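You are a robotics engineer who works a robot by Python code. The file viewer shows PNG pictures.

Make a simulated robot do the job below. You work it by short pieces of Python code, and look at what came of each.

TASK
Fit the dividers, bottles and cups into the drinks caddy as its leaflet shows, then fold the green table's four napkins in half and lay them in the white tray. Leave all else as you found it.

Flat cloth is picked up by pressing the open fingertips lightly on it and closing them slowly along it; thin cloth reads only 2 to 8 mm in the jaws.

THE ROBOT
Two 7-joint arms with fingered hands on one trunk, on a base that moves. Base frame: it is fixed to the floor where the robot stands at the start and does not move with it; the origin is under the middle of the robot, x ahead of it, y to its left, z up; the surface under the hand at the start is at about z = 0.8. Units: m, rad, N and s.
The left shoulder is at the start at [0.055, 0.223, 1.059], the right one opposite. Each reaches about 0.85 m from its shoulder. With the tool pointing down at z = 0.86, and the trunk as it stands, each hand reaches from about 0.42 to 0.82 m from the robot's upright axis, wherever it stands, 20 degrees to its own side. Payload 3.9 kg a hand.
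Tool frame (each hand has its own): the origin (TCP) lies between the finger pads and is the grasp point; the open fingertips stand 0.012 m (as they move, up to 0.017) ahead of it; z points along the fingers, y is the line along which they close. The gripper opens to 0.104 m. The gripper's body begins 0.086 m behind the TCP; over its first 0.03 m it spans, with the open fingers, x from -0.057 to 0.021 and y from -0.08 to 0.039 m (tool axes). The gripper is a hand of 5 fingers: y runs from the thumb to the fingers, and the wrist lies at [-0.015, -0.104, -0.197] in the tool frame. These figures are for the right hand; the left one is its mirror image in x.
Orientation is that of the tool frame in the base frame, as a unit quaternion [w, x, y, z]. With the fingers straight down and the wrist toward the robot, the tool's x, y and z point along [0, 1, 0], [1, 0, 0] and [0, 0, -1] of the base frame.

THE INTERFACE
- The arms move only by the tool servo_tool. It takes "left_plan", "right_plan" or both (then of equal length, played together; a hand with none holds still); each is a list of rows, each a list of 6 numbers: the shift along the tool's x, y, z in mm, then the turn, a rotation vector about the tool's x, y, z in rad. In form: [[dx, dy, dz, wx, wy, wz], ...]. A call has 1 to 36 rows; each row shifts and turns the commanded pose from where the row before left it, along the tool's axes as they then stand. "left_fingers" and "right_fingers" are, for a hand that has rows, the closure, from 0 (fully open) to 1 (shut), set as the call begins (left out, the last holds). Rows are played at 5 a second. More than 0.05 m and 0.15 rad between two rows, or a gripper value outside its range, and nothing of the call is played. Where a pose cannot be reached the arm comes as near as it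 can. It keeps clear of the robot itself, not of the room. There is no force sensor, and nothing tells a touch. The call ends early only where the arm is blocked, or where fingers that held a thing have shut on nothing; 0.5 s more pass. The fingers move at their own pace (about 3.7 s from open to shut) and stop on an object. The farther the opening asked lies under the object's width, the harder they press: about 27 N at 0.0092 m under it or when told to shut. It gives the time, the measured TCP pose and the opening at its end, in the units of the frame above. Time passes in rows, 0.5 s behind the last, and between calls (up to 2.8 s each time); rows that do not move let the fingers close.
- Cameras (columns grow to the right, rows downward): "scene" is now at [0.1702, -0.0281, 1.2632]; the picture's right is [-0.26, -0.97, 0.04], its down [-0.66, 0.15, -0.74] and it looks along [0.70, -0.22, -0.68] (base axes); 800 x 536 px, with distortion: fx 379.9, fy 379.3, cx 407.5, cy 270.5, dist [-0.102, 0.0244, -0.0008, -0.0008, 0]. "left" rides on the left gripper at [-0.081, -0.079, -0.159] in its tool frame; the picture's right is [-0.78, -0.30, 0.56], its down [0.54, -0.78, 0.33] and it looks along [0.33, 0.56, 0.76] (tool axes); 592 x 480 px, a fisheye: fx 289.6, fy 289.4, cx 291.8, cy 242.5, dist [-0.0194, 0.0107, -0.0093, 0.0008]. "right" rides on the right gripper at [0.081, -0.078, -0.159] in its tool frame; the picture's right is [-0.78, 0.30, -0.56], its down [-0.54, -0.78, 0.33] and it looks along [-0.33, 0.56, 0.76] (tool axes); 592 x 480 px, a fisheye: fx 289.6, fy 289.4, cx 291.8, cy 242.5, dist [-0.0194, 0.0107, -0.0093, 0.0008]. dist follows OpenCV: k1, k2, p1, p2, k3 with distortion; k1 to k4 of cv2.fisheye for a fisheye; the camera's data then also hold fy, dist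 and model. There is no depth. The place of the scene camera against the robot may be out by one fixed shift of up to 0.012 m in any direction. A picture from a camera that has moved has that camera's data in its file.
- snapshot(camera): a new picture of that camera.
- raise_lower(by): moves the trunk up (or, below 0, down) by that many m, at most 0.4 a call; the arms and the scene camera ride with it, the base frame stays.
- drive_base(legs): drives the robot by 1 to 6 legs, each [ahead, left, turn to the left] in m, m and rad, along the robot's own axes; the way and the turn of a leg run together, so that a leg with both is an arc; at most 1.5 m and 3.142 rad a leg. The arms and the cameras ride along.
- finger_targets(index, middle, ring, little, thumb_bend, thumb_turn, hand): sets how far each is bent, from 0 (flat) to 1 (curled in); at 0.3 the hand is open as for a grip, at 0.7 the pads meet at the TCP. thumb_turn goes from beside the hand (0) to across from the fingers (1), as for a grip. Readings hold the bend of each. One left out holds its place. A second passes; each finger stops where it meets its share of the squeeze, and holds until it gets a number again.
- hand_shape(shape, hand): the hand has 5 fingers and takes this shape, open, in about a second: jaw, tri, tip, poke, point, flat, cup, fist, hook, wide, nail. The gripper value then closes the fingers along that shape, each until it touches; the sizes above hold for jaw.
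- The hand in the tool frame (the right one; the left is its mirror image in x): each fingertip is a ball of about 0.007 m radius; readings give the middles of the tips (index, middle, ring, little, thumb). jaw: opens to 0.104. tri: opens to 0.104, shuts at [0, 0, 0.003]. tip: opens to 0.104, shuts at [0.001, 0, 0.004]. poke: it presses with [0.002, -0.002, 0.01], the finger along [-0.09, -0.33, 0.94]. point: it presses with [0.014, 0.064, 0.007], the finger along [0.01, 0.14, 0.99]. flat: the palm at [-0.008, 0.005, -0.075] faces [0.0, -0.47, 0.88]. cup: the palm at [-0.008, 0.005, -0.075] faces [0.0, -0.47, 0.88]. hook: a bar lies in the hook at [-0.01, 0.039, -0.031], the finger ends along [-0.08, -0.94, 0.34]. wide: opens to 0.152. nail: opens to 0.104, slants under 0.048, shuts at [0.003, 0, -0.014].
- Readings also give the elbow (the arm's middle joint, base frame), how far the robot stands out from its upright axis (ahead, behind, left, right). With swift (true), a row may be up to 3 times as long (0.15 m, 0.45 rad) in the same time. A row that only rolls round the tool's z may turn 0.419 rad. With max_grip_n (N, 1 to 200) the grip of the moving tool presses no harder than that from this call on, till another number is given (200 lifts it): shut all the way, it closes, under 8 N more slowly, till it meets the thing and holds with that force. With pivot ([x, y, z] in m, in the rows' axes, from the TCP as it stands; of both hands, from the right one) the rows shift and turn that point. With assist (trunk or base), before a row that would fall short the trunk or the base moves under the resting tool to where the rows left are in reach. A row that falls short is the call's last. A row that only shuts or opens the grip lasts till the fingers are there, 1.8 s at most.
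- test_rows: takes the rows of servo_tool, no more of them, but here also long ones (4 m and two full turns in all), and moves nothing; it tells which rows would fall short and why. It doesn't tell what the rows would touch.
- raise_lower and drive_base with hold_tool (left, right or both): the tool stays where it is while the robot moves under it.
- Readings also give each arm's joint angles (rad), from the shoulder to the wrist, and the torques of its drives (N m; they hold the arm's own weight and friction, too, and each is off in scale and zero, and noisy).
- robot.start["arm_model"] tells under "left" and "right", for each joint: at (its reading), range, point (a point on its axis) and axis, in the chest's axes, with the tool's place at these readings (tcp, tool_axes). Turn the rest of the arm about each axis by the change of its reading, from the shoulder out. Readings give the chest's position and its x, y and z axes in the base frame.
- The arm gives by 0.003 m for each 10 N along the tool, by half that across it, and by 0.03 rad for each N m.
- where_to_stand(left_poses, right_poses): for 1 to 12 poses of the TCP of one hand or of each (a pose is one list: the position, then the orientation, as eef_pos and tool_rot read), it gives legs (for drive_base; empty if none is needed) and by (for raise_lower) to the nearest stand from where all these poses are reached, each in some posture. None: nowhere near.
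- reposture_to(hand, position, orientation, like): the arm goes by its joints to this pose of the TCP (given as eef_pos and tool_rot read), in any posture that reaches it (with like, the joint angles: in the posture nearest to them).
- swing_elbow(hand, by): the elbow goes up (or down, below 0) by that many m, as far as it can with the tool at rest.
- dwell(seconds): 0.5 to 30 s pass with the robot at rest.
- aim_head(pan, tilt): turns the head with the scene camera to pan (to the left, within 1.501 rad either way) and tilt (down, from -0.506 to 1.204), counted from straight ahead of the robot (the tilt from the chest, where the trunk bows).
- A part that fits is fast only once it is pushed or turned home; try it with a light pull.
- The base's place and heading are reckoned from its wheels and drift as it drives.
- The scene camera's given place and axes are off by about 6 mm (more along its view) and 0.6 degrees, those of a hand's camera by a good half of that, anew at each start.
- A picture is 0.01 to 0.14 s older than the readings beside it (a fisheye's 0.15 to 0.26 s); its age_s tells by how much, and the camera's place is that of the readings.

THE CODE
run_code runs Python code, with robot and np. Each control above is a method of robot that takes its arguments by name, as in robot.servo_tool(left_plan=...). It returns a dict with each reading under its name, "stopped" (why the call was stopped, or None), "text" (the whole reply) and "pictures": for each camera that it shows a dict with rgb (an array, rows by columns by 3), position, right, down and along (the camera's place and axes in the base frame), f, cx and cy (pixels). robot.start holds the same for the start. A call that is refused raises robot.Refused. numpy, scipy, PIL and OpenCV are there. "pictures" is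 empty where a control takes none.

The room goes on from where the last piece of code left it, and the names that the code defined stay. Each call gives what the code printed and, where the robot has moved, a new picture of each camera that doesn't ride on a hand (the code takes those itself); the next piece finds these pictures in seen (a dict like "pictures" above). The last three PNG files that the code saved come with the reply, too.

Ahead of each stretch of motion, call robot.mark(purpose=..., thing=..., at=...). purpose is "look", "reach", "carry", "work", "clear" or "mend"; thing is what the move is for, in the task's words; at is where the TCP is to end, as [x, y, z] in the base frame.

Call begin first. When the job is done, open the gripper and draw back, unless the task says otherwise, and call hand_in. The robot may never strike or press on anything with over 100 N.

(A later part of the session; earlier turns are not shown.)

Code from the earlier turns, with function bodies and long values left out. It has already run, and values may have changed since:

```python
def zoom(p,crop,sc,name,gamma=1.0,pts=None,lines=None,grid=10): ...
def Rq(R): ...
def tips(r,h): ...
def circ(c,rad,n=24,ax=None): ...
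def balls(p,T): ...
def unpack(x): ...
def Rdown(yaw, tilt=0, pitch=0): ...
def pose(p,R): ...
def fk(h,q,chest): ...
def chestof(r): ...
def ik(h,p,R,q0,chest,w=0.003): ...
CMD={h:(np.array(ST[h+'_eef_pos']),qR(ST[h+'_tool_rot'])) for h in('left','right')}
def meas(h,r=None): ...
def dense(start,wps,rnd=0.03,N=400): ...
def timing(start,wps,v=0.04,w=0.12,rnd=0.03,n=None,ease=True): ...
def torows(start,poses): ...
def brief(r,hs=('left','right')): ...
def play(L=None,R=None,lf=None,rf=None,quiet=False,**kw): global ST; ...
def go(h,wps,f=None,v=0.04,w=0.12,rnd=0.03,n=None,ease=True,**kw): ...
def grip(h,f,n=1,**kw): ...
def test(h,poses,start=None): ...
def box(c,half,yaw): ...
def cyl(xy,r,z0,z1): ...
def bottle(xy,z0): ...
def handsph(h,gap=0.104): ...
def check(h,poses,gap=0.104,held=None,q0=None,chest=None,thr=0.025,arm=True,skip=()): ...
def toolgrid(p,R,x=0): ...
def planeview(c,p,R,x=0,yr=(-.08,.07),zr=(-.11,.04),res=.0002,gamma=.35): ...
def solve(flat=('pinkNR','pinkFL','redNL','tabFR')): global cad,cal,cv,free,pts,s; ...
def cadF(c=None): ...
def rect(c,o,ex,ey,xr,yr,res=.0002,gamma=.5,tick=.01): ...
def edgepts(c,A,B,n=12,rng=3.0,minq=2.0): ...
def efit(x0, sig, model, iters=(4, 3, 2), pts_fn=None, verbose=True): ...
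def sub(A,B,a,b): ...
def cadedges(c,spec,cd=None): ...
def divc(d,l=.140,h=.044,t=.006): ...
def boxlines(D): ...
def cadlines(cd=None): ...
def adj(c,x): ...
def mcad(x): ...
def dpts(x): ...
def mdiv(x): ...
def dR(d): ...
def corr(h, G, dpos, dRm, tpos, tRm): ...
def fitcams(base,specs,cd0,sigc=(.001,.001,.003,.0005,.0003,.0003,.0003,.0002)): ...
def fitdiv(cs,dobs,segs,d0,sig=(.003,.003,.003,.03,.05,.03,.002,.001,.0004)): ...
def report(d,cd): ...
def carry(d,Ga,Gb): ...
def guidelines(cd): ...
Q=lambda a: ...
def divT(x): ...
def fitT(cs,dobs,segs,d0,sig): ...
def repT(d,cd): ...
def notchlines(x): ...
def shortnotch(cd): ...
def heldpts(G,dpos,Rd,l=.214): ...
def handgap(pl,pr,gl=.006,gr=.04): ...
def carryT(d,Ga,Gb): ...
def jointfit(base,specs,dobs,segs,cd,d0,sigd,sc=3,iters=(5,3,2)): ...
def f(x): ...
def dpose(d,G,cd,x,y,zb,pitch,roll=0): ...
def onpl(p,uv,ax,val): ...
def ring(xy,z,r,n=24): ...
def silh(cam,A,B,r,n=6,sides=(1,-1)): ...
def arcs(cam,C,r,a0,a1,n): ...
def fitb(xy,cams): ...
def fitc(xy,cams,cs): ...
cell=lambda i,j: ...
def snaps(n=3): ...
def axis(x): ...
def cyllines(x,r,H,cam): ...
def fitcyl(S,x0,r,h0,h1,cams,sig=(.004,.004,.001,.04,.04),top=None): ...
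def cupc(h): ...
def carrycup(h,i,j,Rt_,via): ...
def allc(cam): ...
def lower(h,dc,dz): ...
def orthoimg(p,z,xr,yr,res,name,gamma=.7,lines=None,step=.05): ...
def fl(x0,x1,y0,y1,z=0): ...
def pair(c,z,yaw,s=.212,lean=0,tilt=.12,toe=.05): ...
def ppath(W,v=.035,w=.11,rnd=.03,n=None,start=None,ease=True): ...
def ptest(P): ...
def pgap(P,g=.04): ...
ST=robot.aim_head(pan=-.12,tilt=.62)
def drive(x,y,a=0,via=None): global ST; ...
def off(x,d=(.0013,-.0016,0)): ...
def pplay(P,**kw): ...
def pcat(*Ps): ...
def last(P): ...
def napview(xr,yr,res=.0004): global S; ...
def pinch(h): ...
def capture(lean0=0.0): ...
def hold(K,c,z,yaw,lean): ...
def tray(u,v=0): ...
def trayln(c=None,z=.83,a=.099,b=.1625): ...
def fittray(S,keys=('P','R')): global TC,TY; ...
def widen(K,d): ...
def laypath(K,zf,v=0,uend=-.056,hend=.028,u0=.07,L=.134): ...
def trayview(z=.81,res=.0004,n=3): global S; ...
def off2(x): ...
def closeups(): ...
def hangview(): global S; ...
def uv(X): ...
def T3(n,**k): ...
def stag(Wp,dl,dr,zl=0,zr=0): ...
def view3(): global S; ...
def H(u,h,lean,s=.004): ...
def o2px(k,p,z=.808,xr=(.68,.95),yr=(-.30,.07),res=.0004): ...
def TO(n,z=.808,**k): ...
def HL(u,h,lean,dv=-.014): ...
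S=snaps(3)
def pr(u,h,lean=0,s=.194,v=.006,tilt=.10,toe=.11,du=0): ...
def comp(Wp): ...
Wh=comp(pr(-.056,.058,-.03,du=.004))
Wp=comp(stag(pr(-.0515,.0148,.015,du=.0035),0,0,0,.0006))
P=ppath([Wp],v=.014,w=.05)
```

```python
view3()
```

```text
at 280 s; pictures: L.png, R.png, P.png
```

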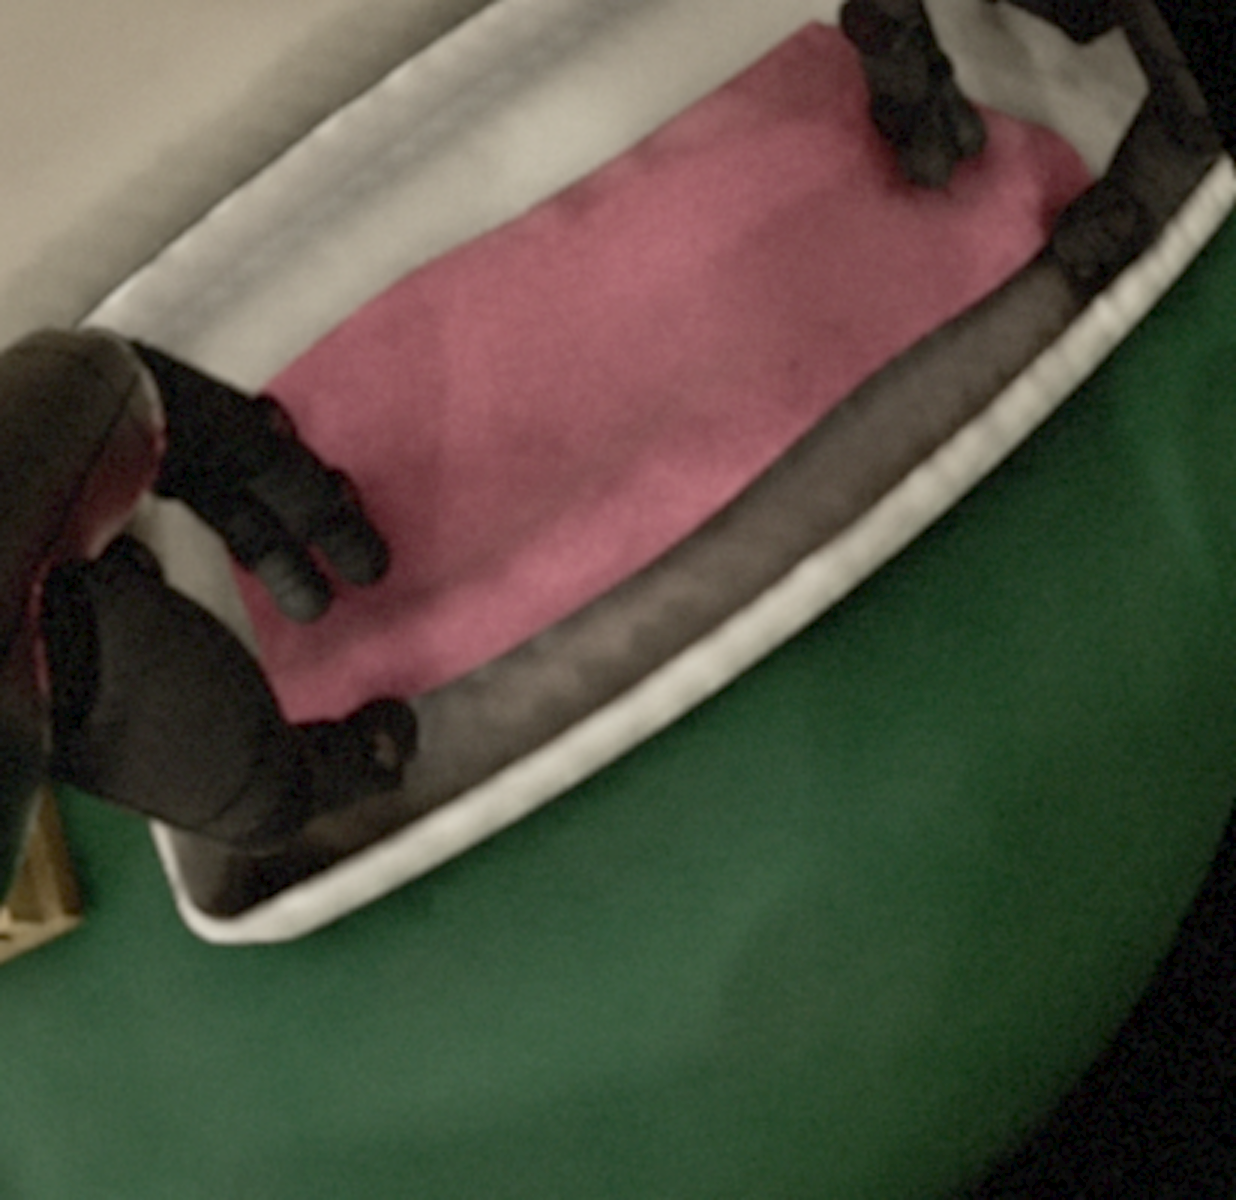

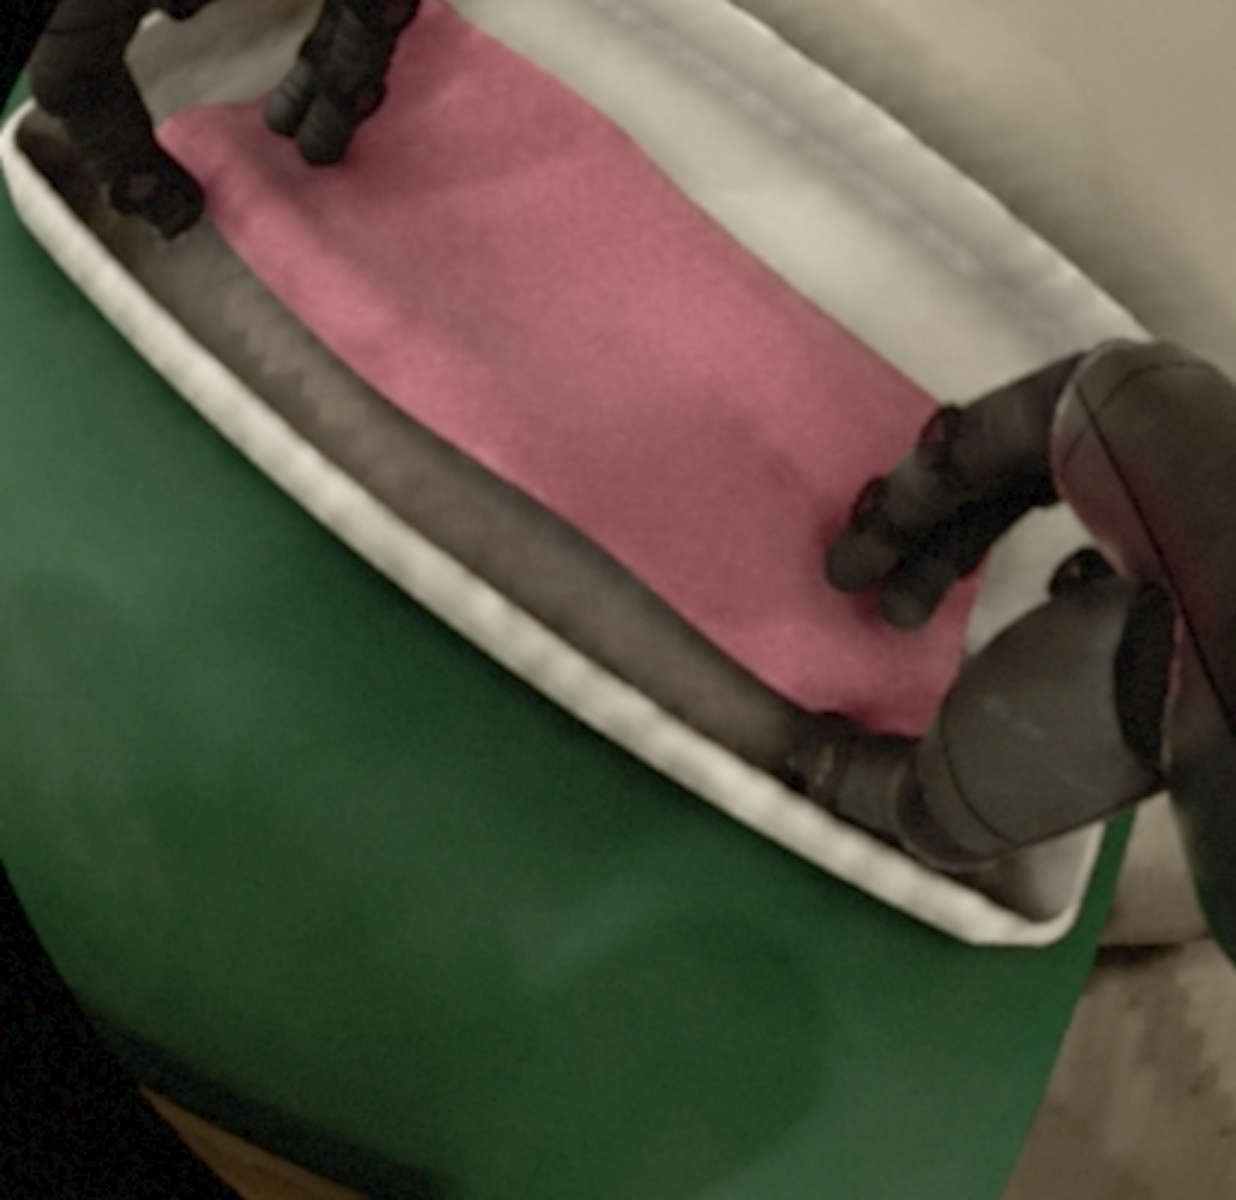

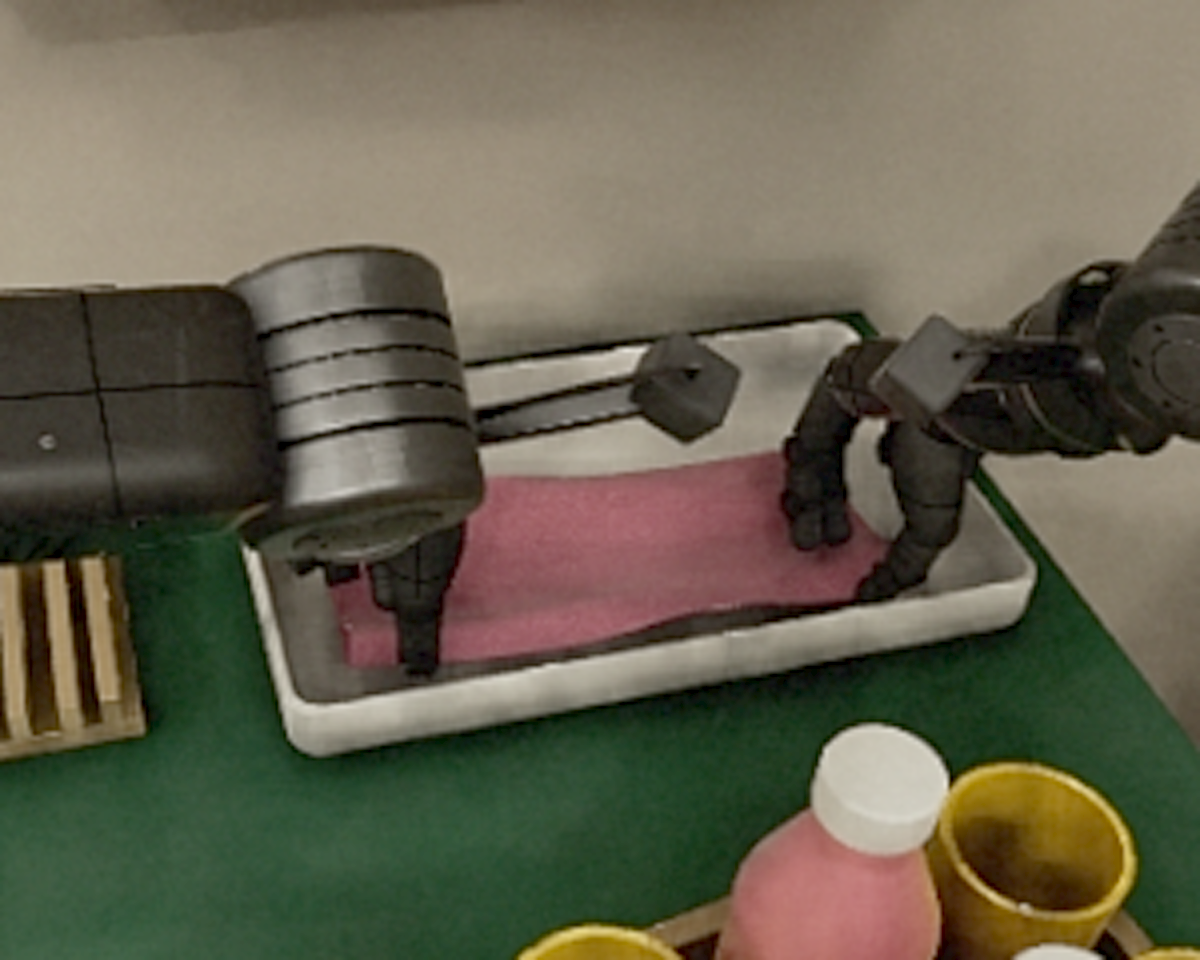

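```python
W1=stag(Wp,0,0,-.0005,-.002)
robot.mark(purpose='mend',thing='pink napkin',at=[float(x) for x in W1['right'][0]])
pplay({h:[W1[h]]*3 for h in W1},lf=1.0,rf=1.0,max_grip_n=7)
```

```text
left pos [ 0.7533 -0.0172  0.8204] err mm [-2.9  3.9  1.1] rot err [0.006 0.004 0.   ] gap 0.0 elbow [0.529, 0.287, 1.079] 
   q [1.806, 0.138, -1.815, 1.415, 1.016, -1.145, 1.529] tq [18.67, 0.2, 4.93, -0.5, -0.81, 0.07, -0.15]
right pos [ 0.7749 -0.2103  0.8199] err mm [-0.1  4.5  4.3] rot err [-0.005 -0.007  0.006] gap 0.0 elbow [0.443, -0.393, 1.164] 
   q [-0.925, 2.423, 0.646, 1.56, 1.689, -0.38, 0.581] tq [15.94, 3.08, 5.69, -2.53, -0.1, 0.44, -0.03]
at 281 s; pictures: scene
```

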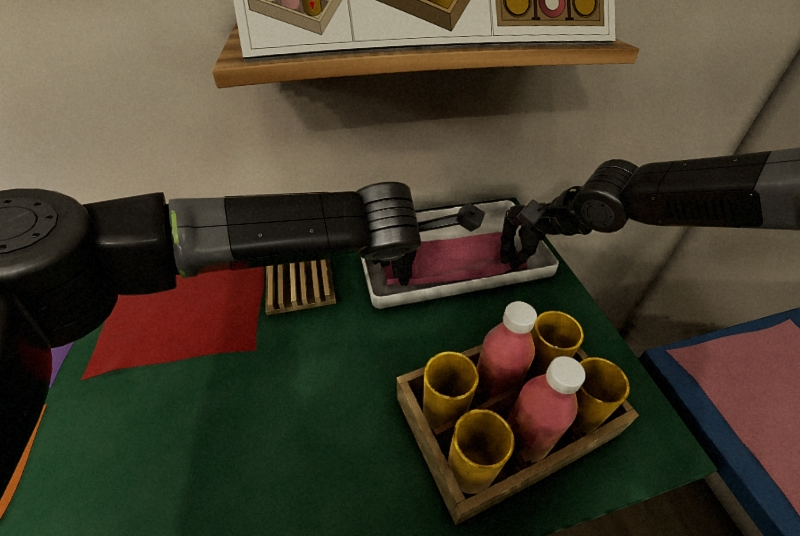

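```python
view3(); K,c,yaw=capture(.015); print(uv(c))
```

```text
pinch centre [ 0.7612 -0.1138  0.816 ] yaw 0.107 sep 0.1936
[-0.0545  0.0065  0.816 ]
at 281 s; pictures: L.png, R.png, P.png
```

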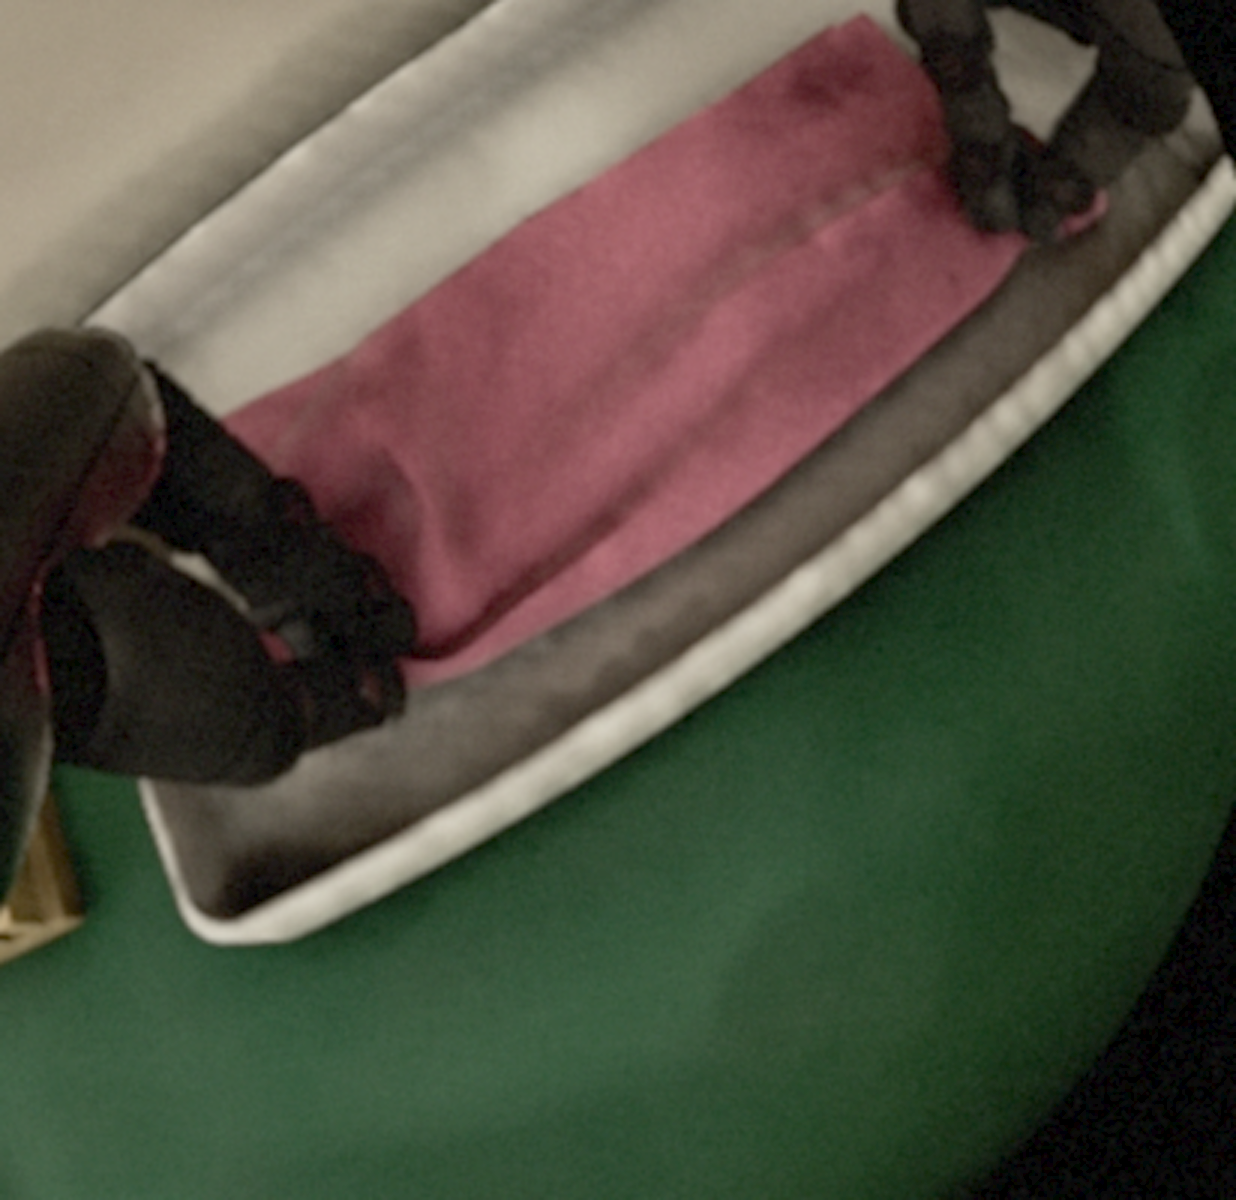

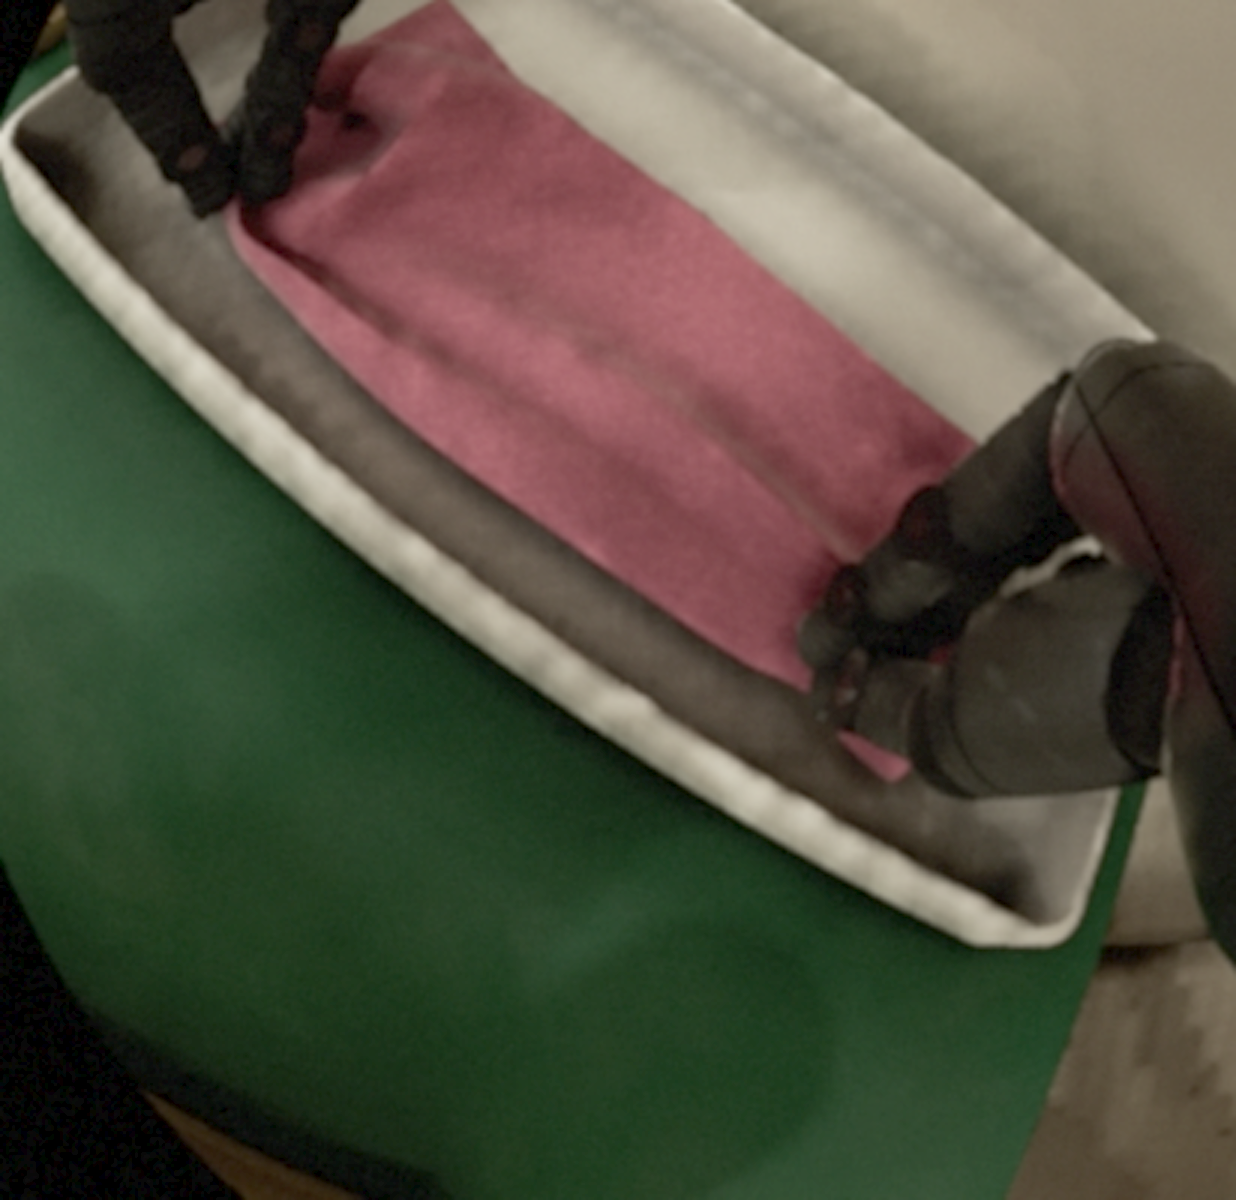

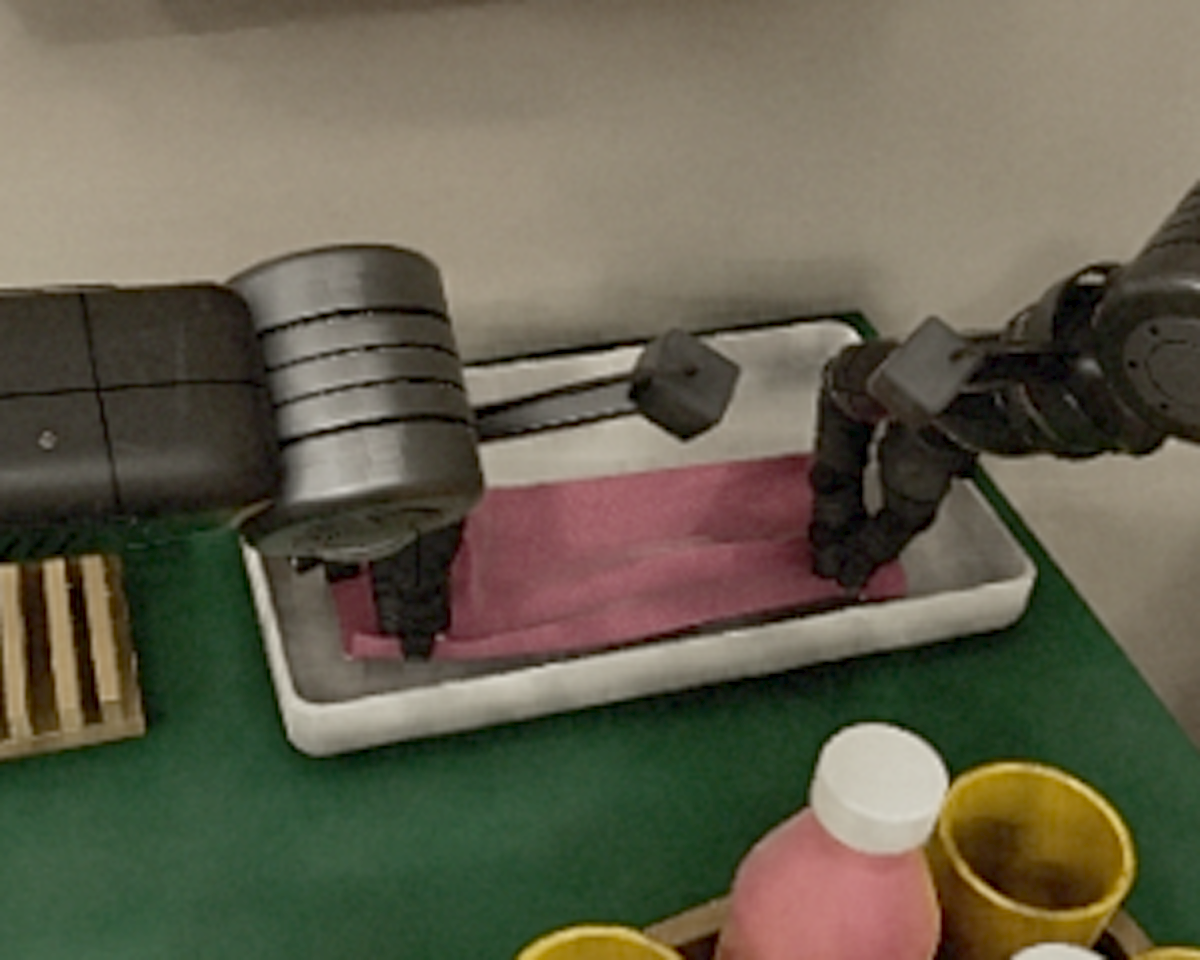

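```python
W2=stag(W1,-.006,0,.03,.026)
robot.mark(purpose='mend',thing='pink napkin',at=[float(x) for x in W2['right'][0]])
pplay(ppath([W2],v=.012),lf=1.0,rf=1.0,max_grip_n=7)
```

```text
left pos [ 0.7479 -0.0192  0.8504] err mm [-2.4  2.8  1.1] rot err [ 0.005  0.002 -0.001] gap 0.0 elbow [0.527, 0.289, 1.098] 
   q [1.864, 0.145, -1.794, 1.445, 1.068, -1.182, 1.518] tq [18.92, 0.06, 4.85, -1.23, -0.79, 0.01, -0.2]
right pos [ 0.7749 -0.2109  0.8459] err mm [-0.1  3.9  4.3] rot err [-0.007 -0.006  0.006] gap 0.0 elbow [0.435, -0.398, 1.172] 
   q [-0.88, 2.402, 0.675, 1.569, 1.742, -0.445, 0.529] tq [15.83, 3.22, 6.1, -3.0, -0.2, 0.77, 0.03]
at 283 s; pictures: scene
```

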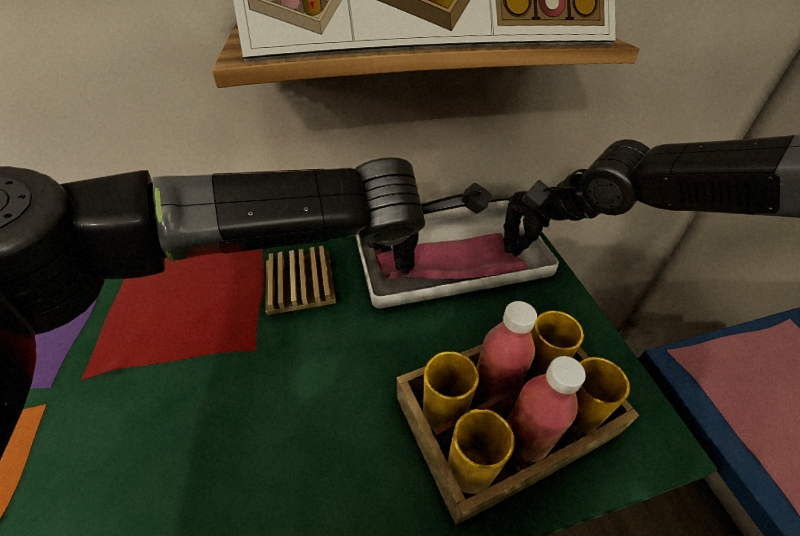

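```python
view3()
```

```text
at 284 s; pictures: L.png, R.png, P.png
```

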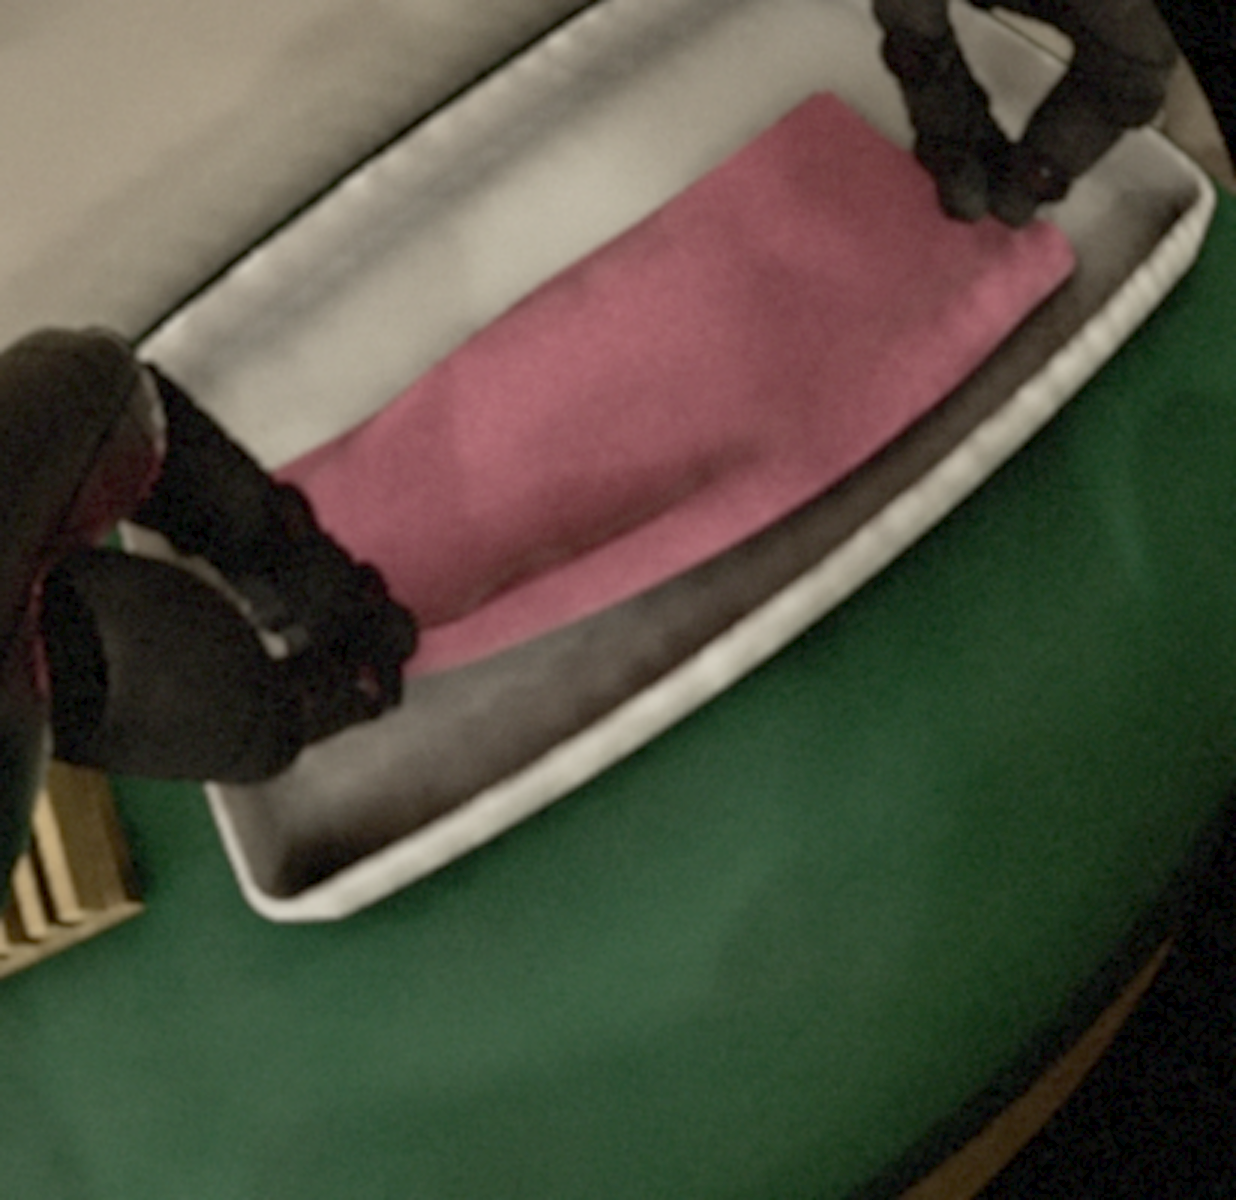

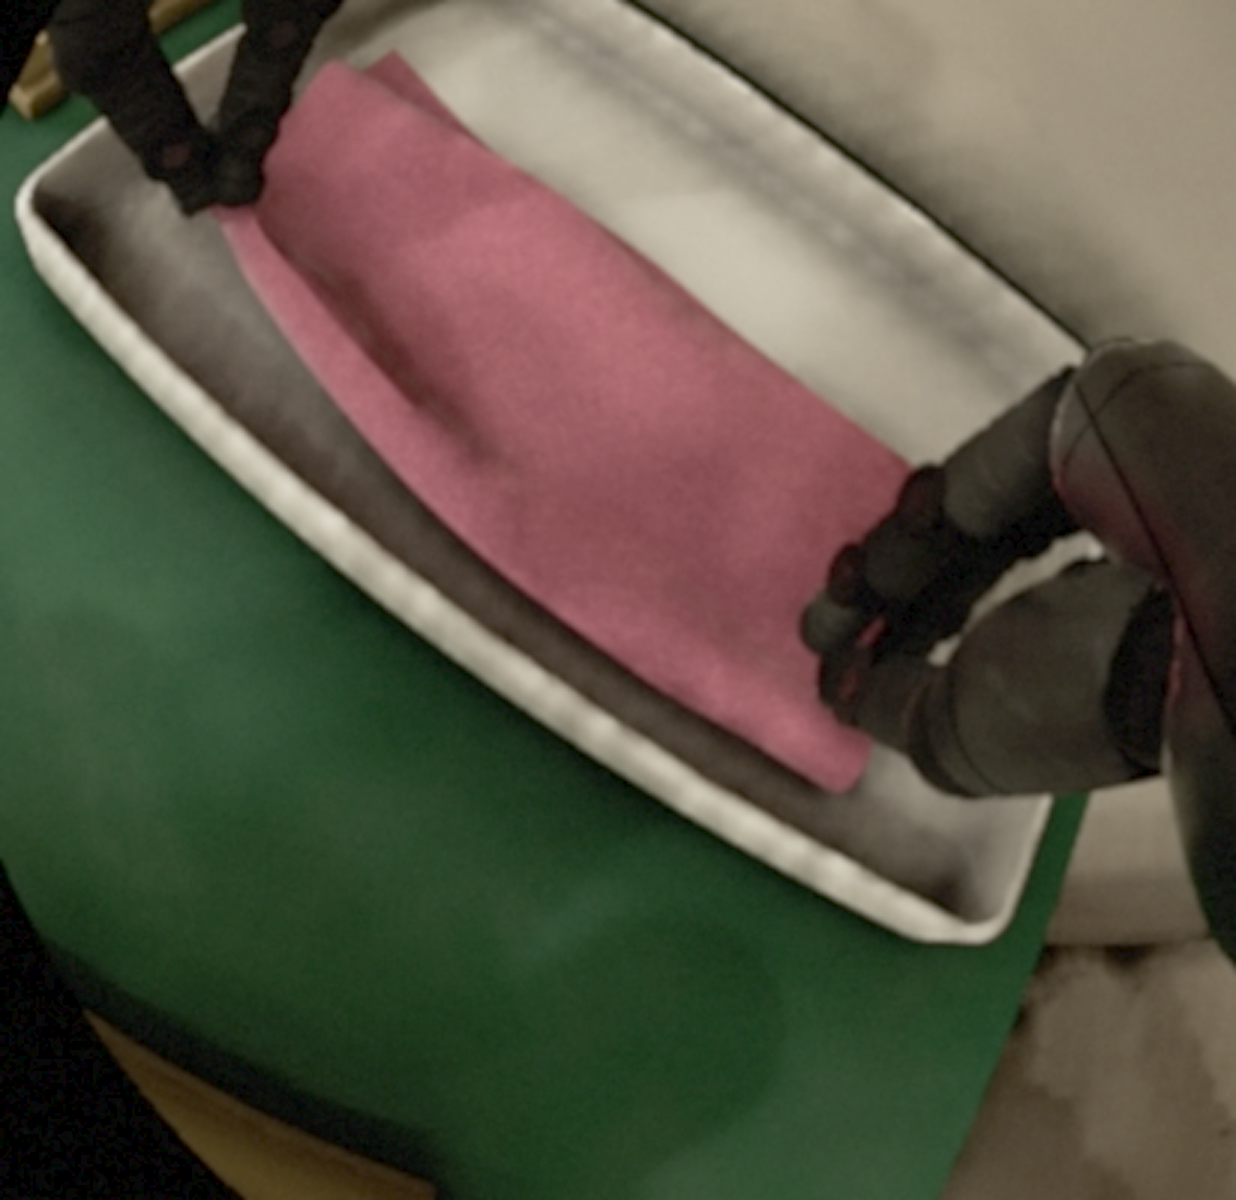

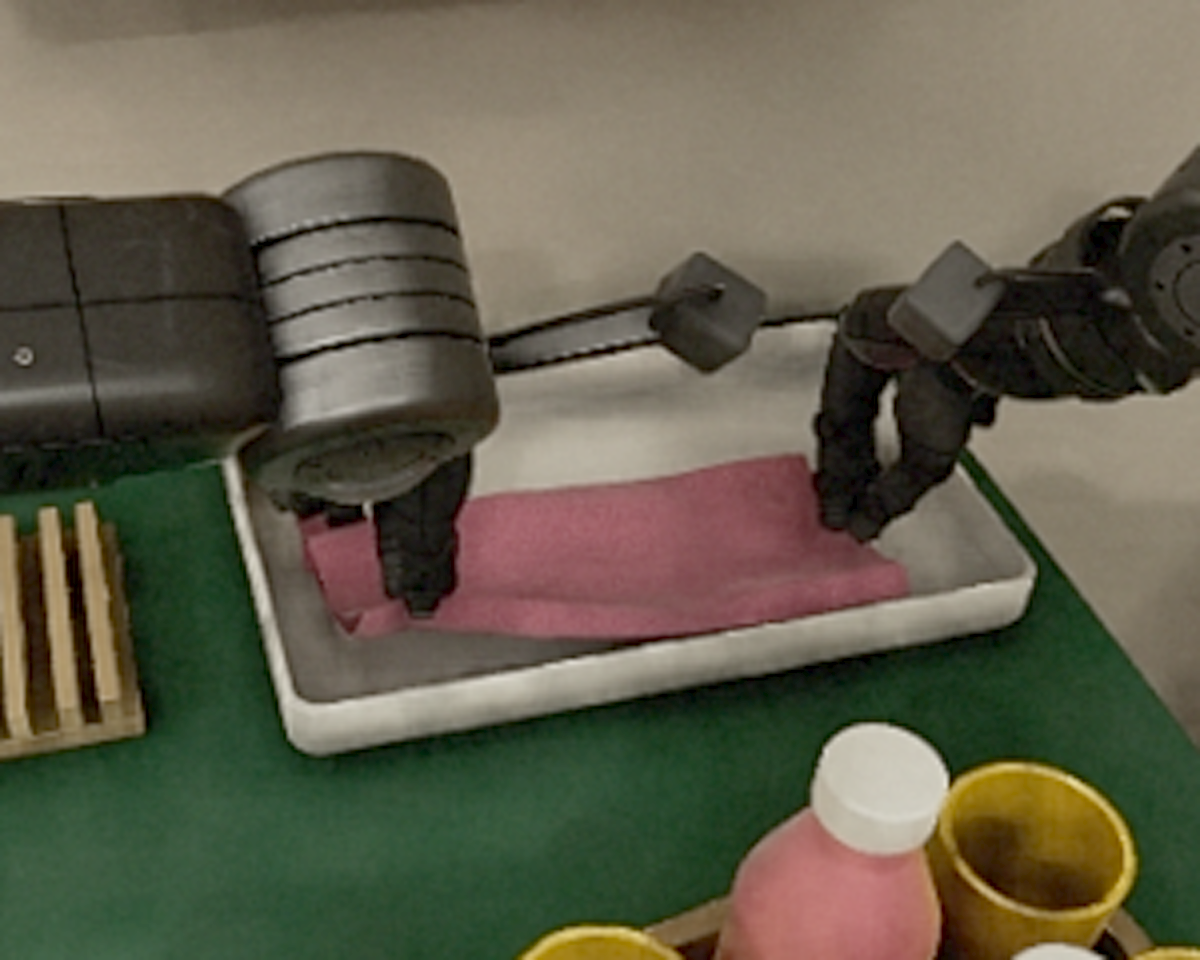

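```python
trayview(.808); zoom(S['R'],(30,80,190,220),8,'P.png',.6,grid=0); print(uv(pinch('left')))
```

```text
[-0.0582  0.1018  0.8466]
at 288 s; pictures: o2.png, o1.png, P.png
```

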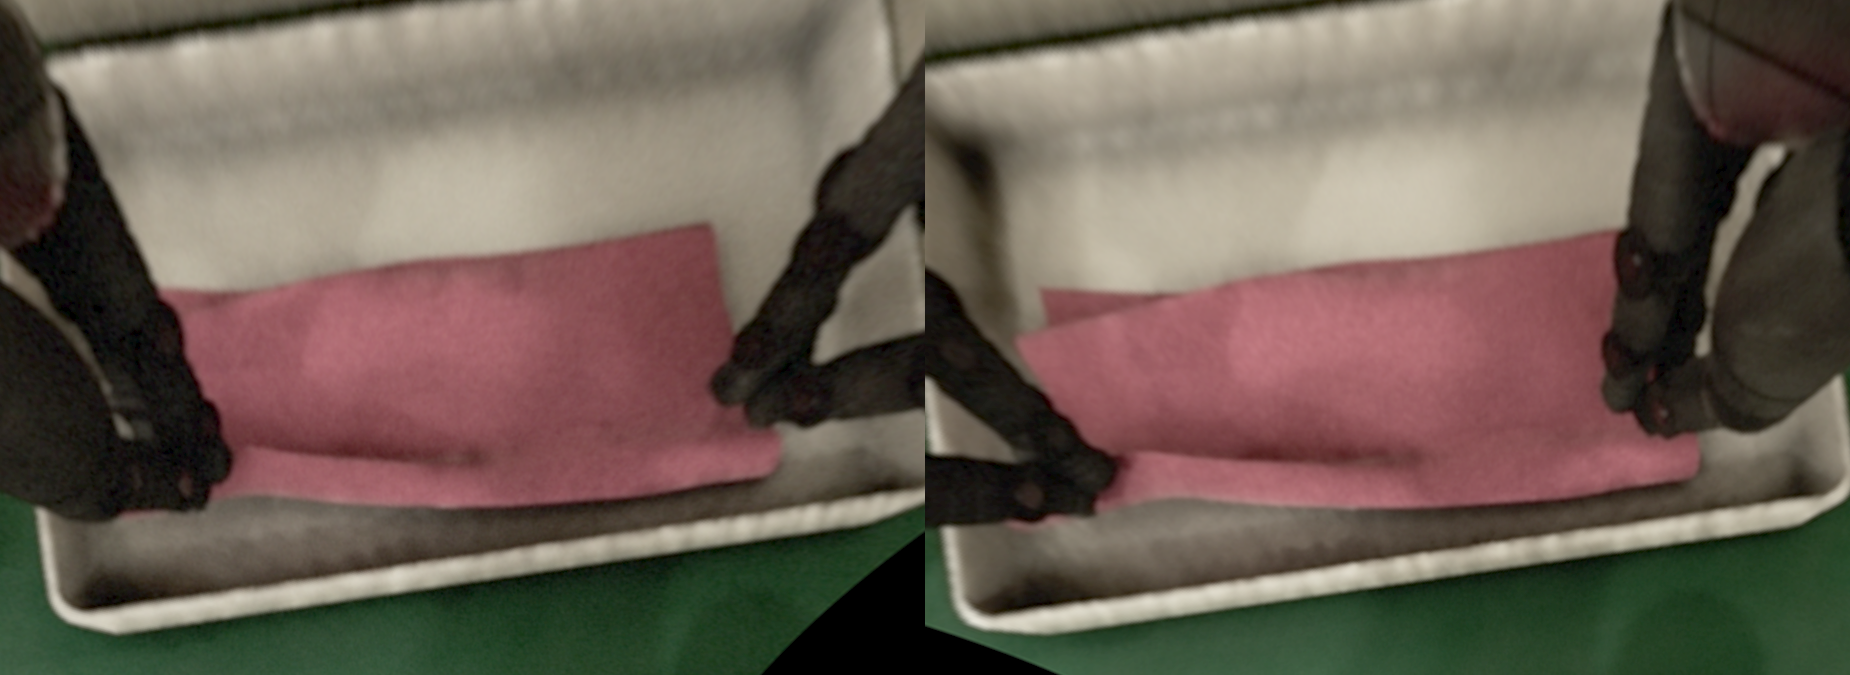

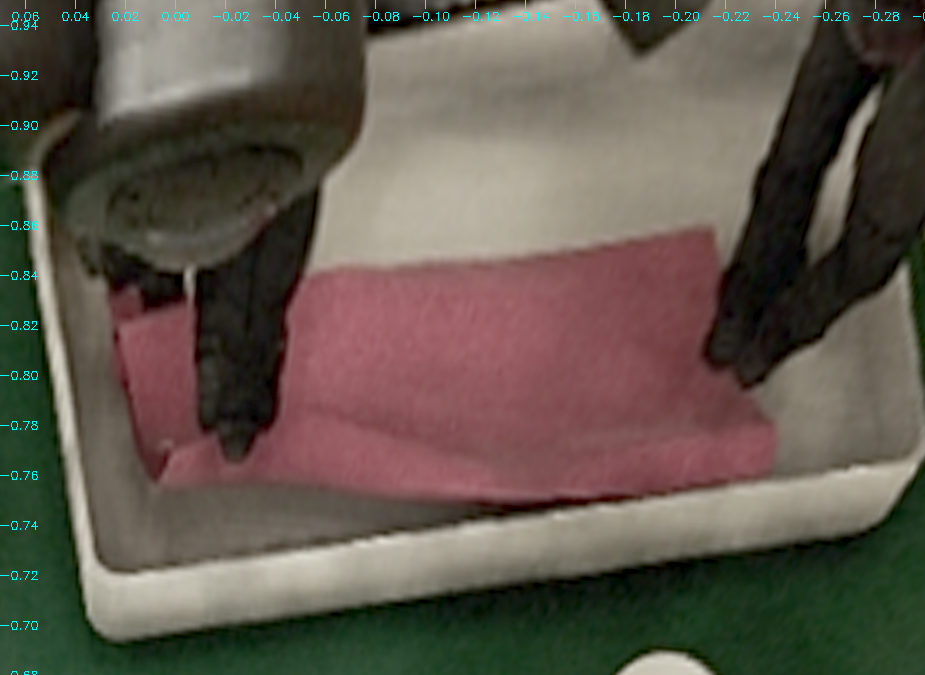

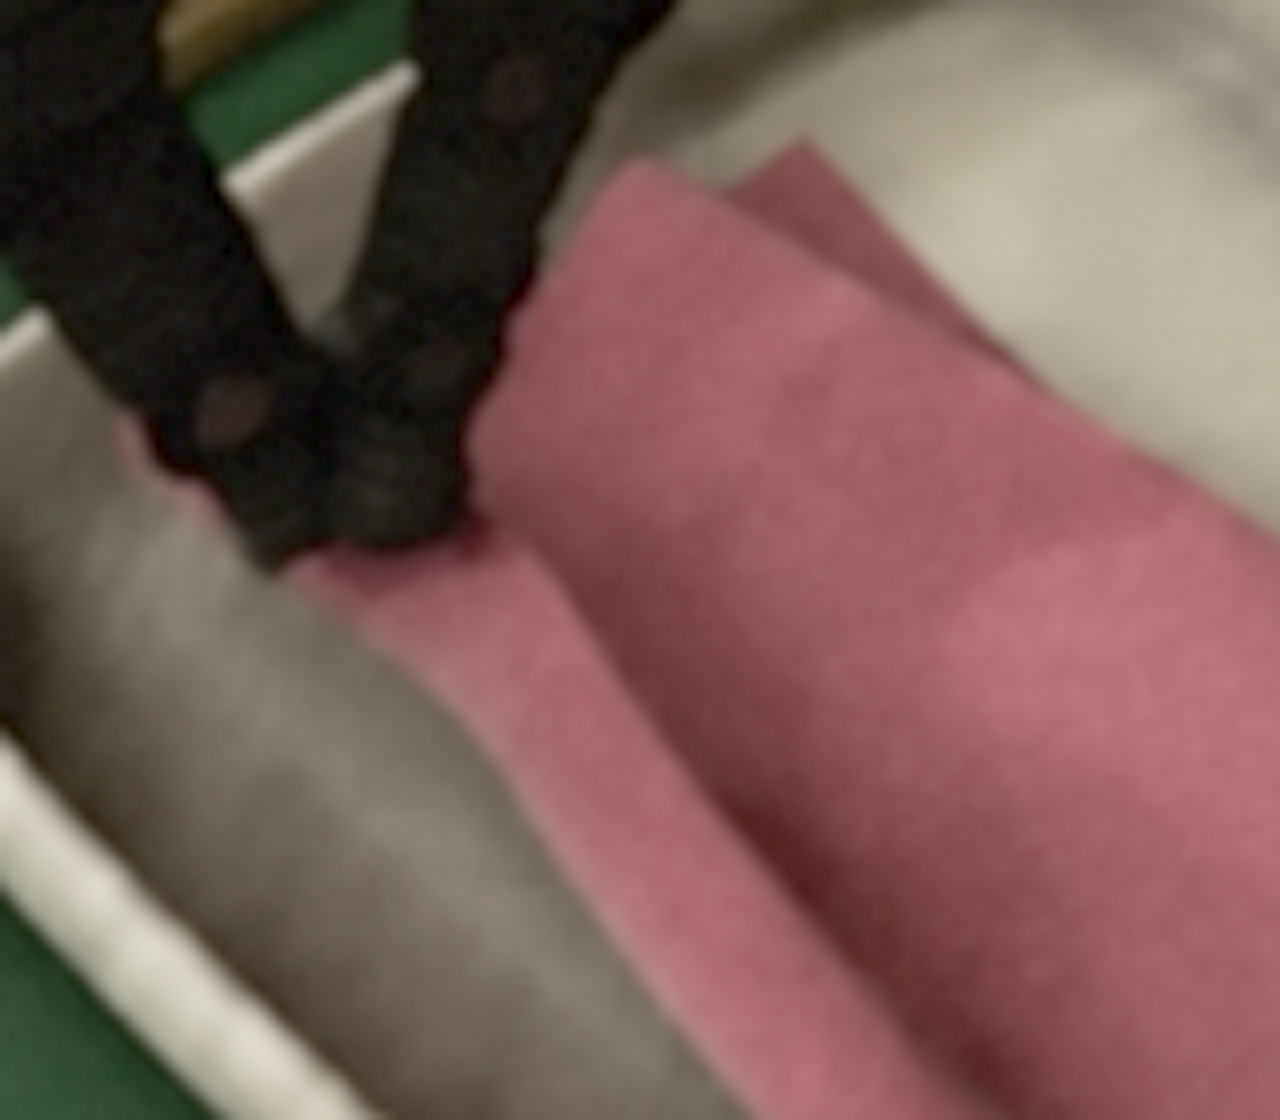

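```python
W3=stag(W2,.012,.02,.004,.008)
robot.mark(purpose='mend',thing='pink napkin',at=[float(x) for x in W3['left'][0]])
pplay(ppath([W3],n=5),lf=.68,rf=.70,max_grip_n=200)
```

```text
left pos [ 0.7597 -0.0167  0.8541] err mm [-2.4  3.6  0.8] rot err [ 0.005  0.002 -0.001] gap 0.0352 elbow [0.527, 0.288, 1.097] 
   q [1.861, 0.14, -1.784, 1.398, 1.084, -1.169, 1.473] tq [18.83, 0.72, 4.81, -0.63, -0.96, 0.12, -0.13]
right pos [ 0.7943 -0.2082  0.8534] err mm [-0.5  3.7  3.8] rot err [-0.007 -0.006  0.004] gap 0.0315 elbow [0.444, -0.39, 1.166] 
   q [-0.923, 2.429, 0.737, 1.477, 1.82, -0.487, 0.438] tq [17.3, 3.6, 6.03, -2.59, -0.23, 0.85, 0.1]
at 289 s; pictures: scene
```

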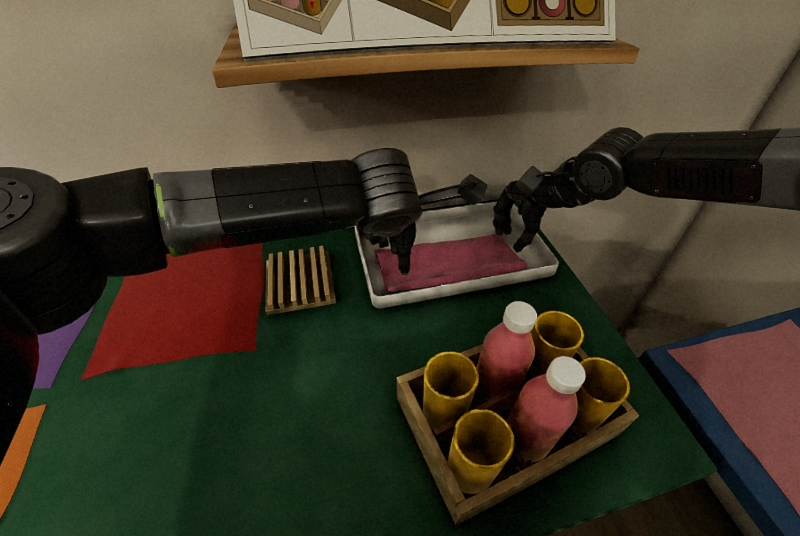

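```python
trayview(.808); zoom(S['R'],(30,80,190,220),8,'P.png',.6,grid=0)
for h in CMD: print(h,[uv(x).round(4) for x in tips(ST,h)[[0,1,4]]])
```

```text
left [array([-0.019 ,  0.0911,  0.852 ]), array([-0.0174,  0.1097,  0.8496]), array([-0.0664,  0.1057,  0.8521])]
right [array([-0.0139, -0.0803,  0.8505]), array([-0.0126, -0.0967,  0.8493]), array([-0.0594, -0.0938,  0.8503])]
at 289 s; pictures: o2.png, o1.png, P.png
```

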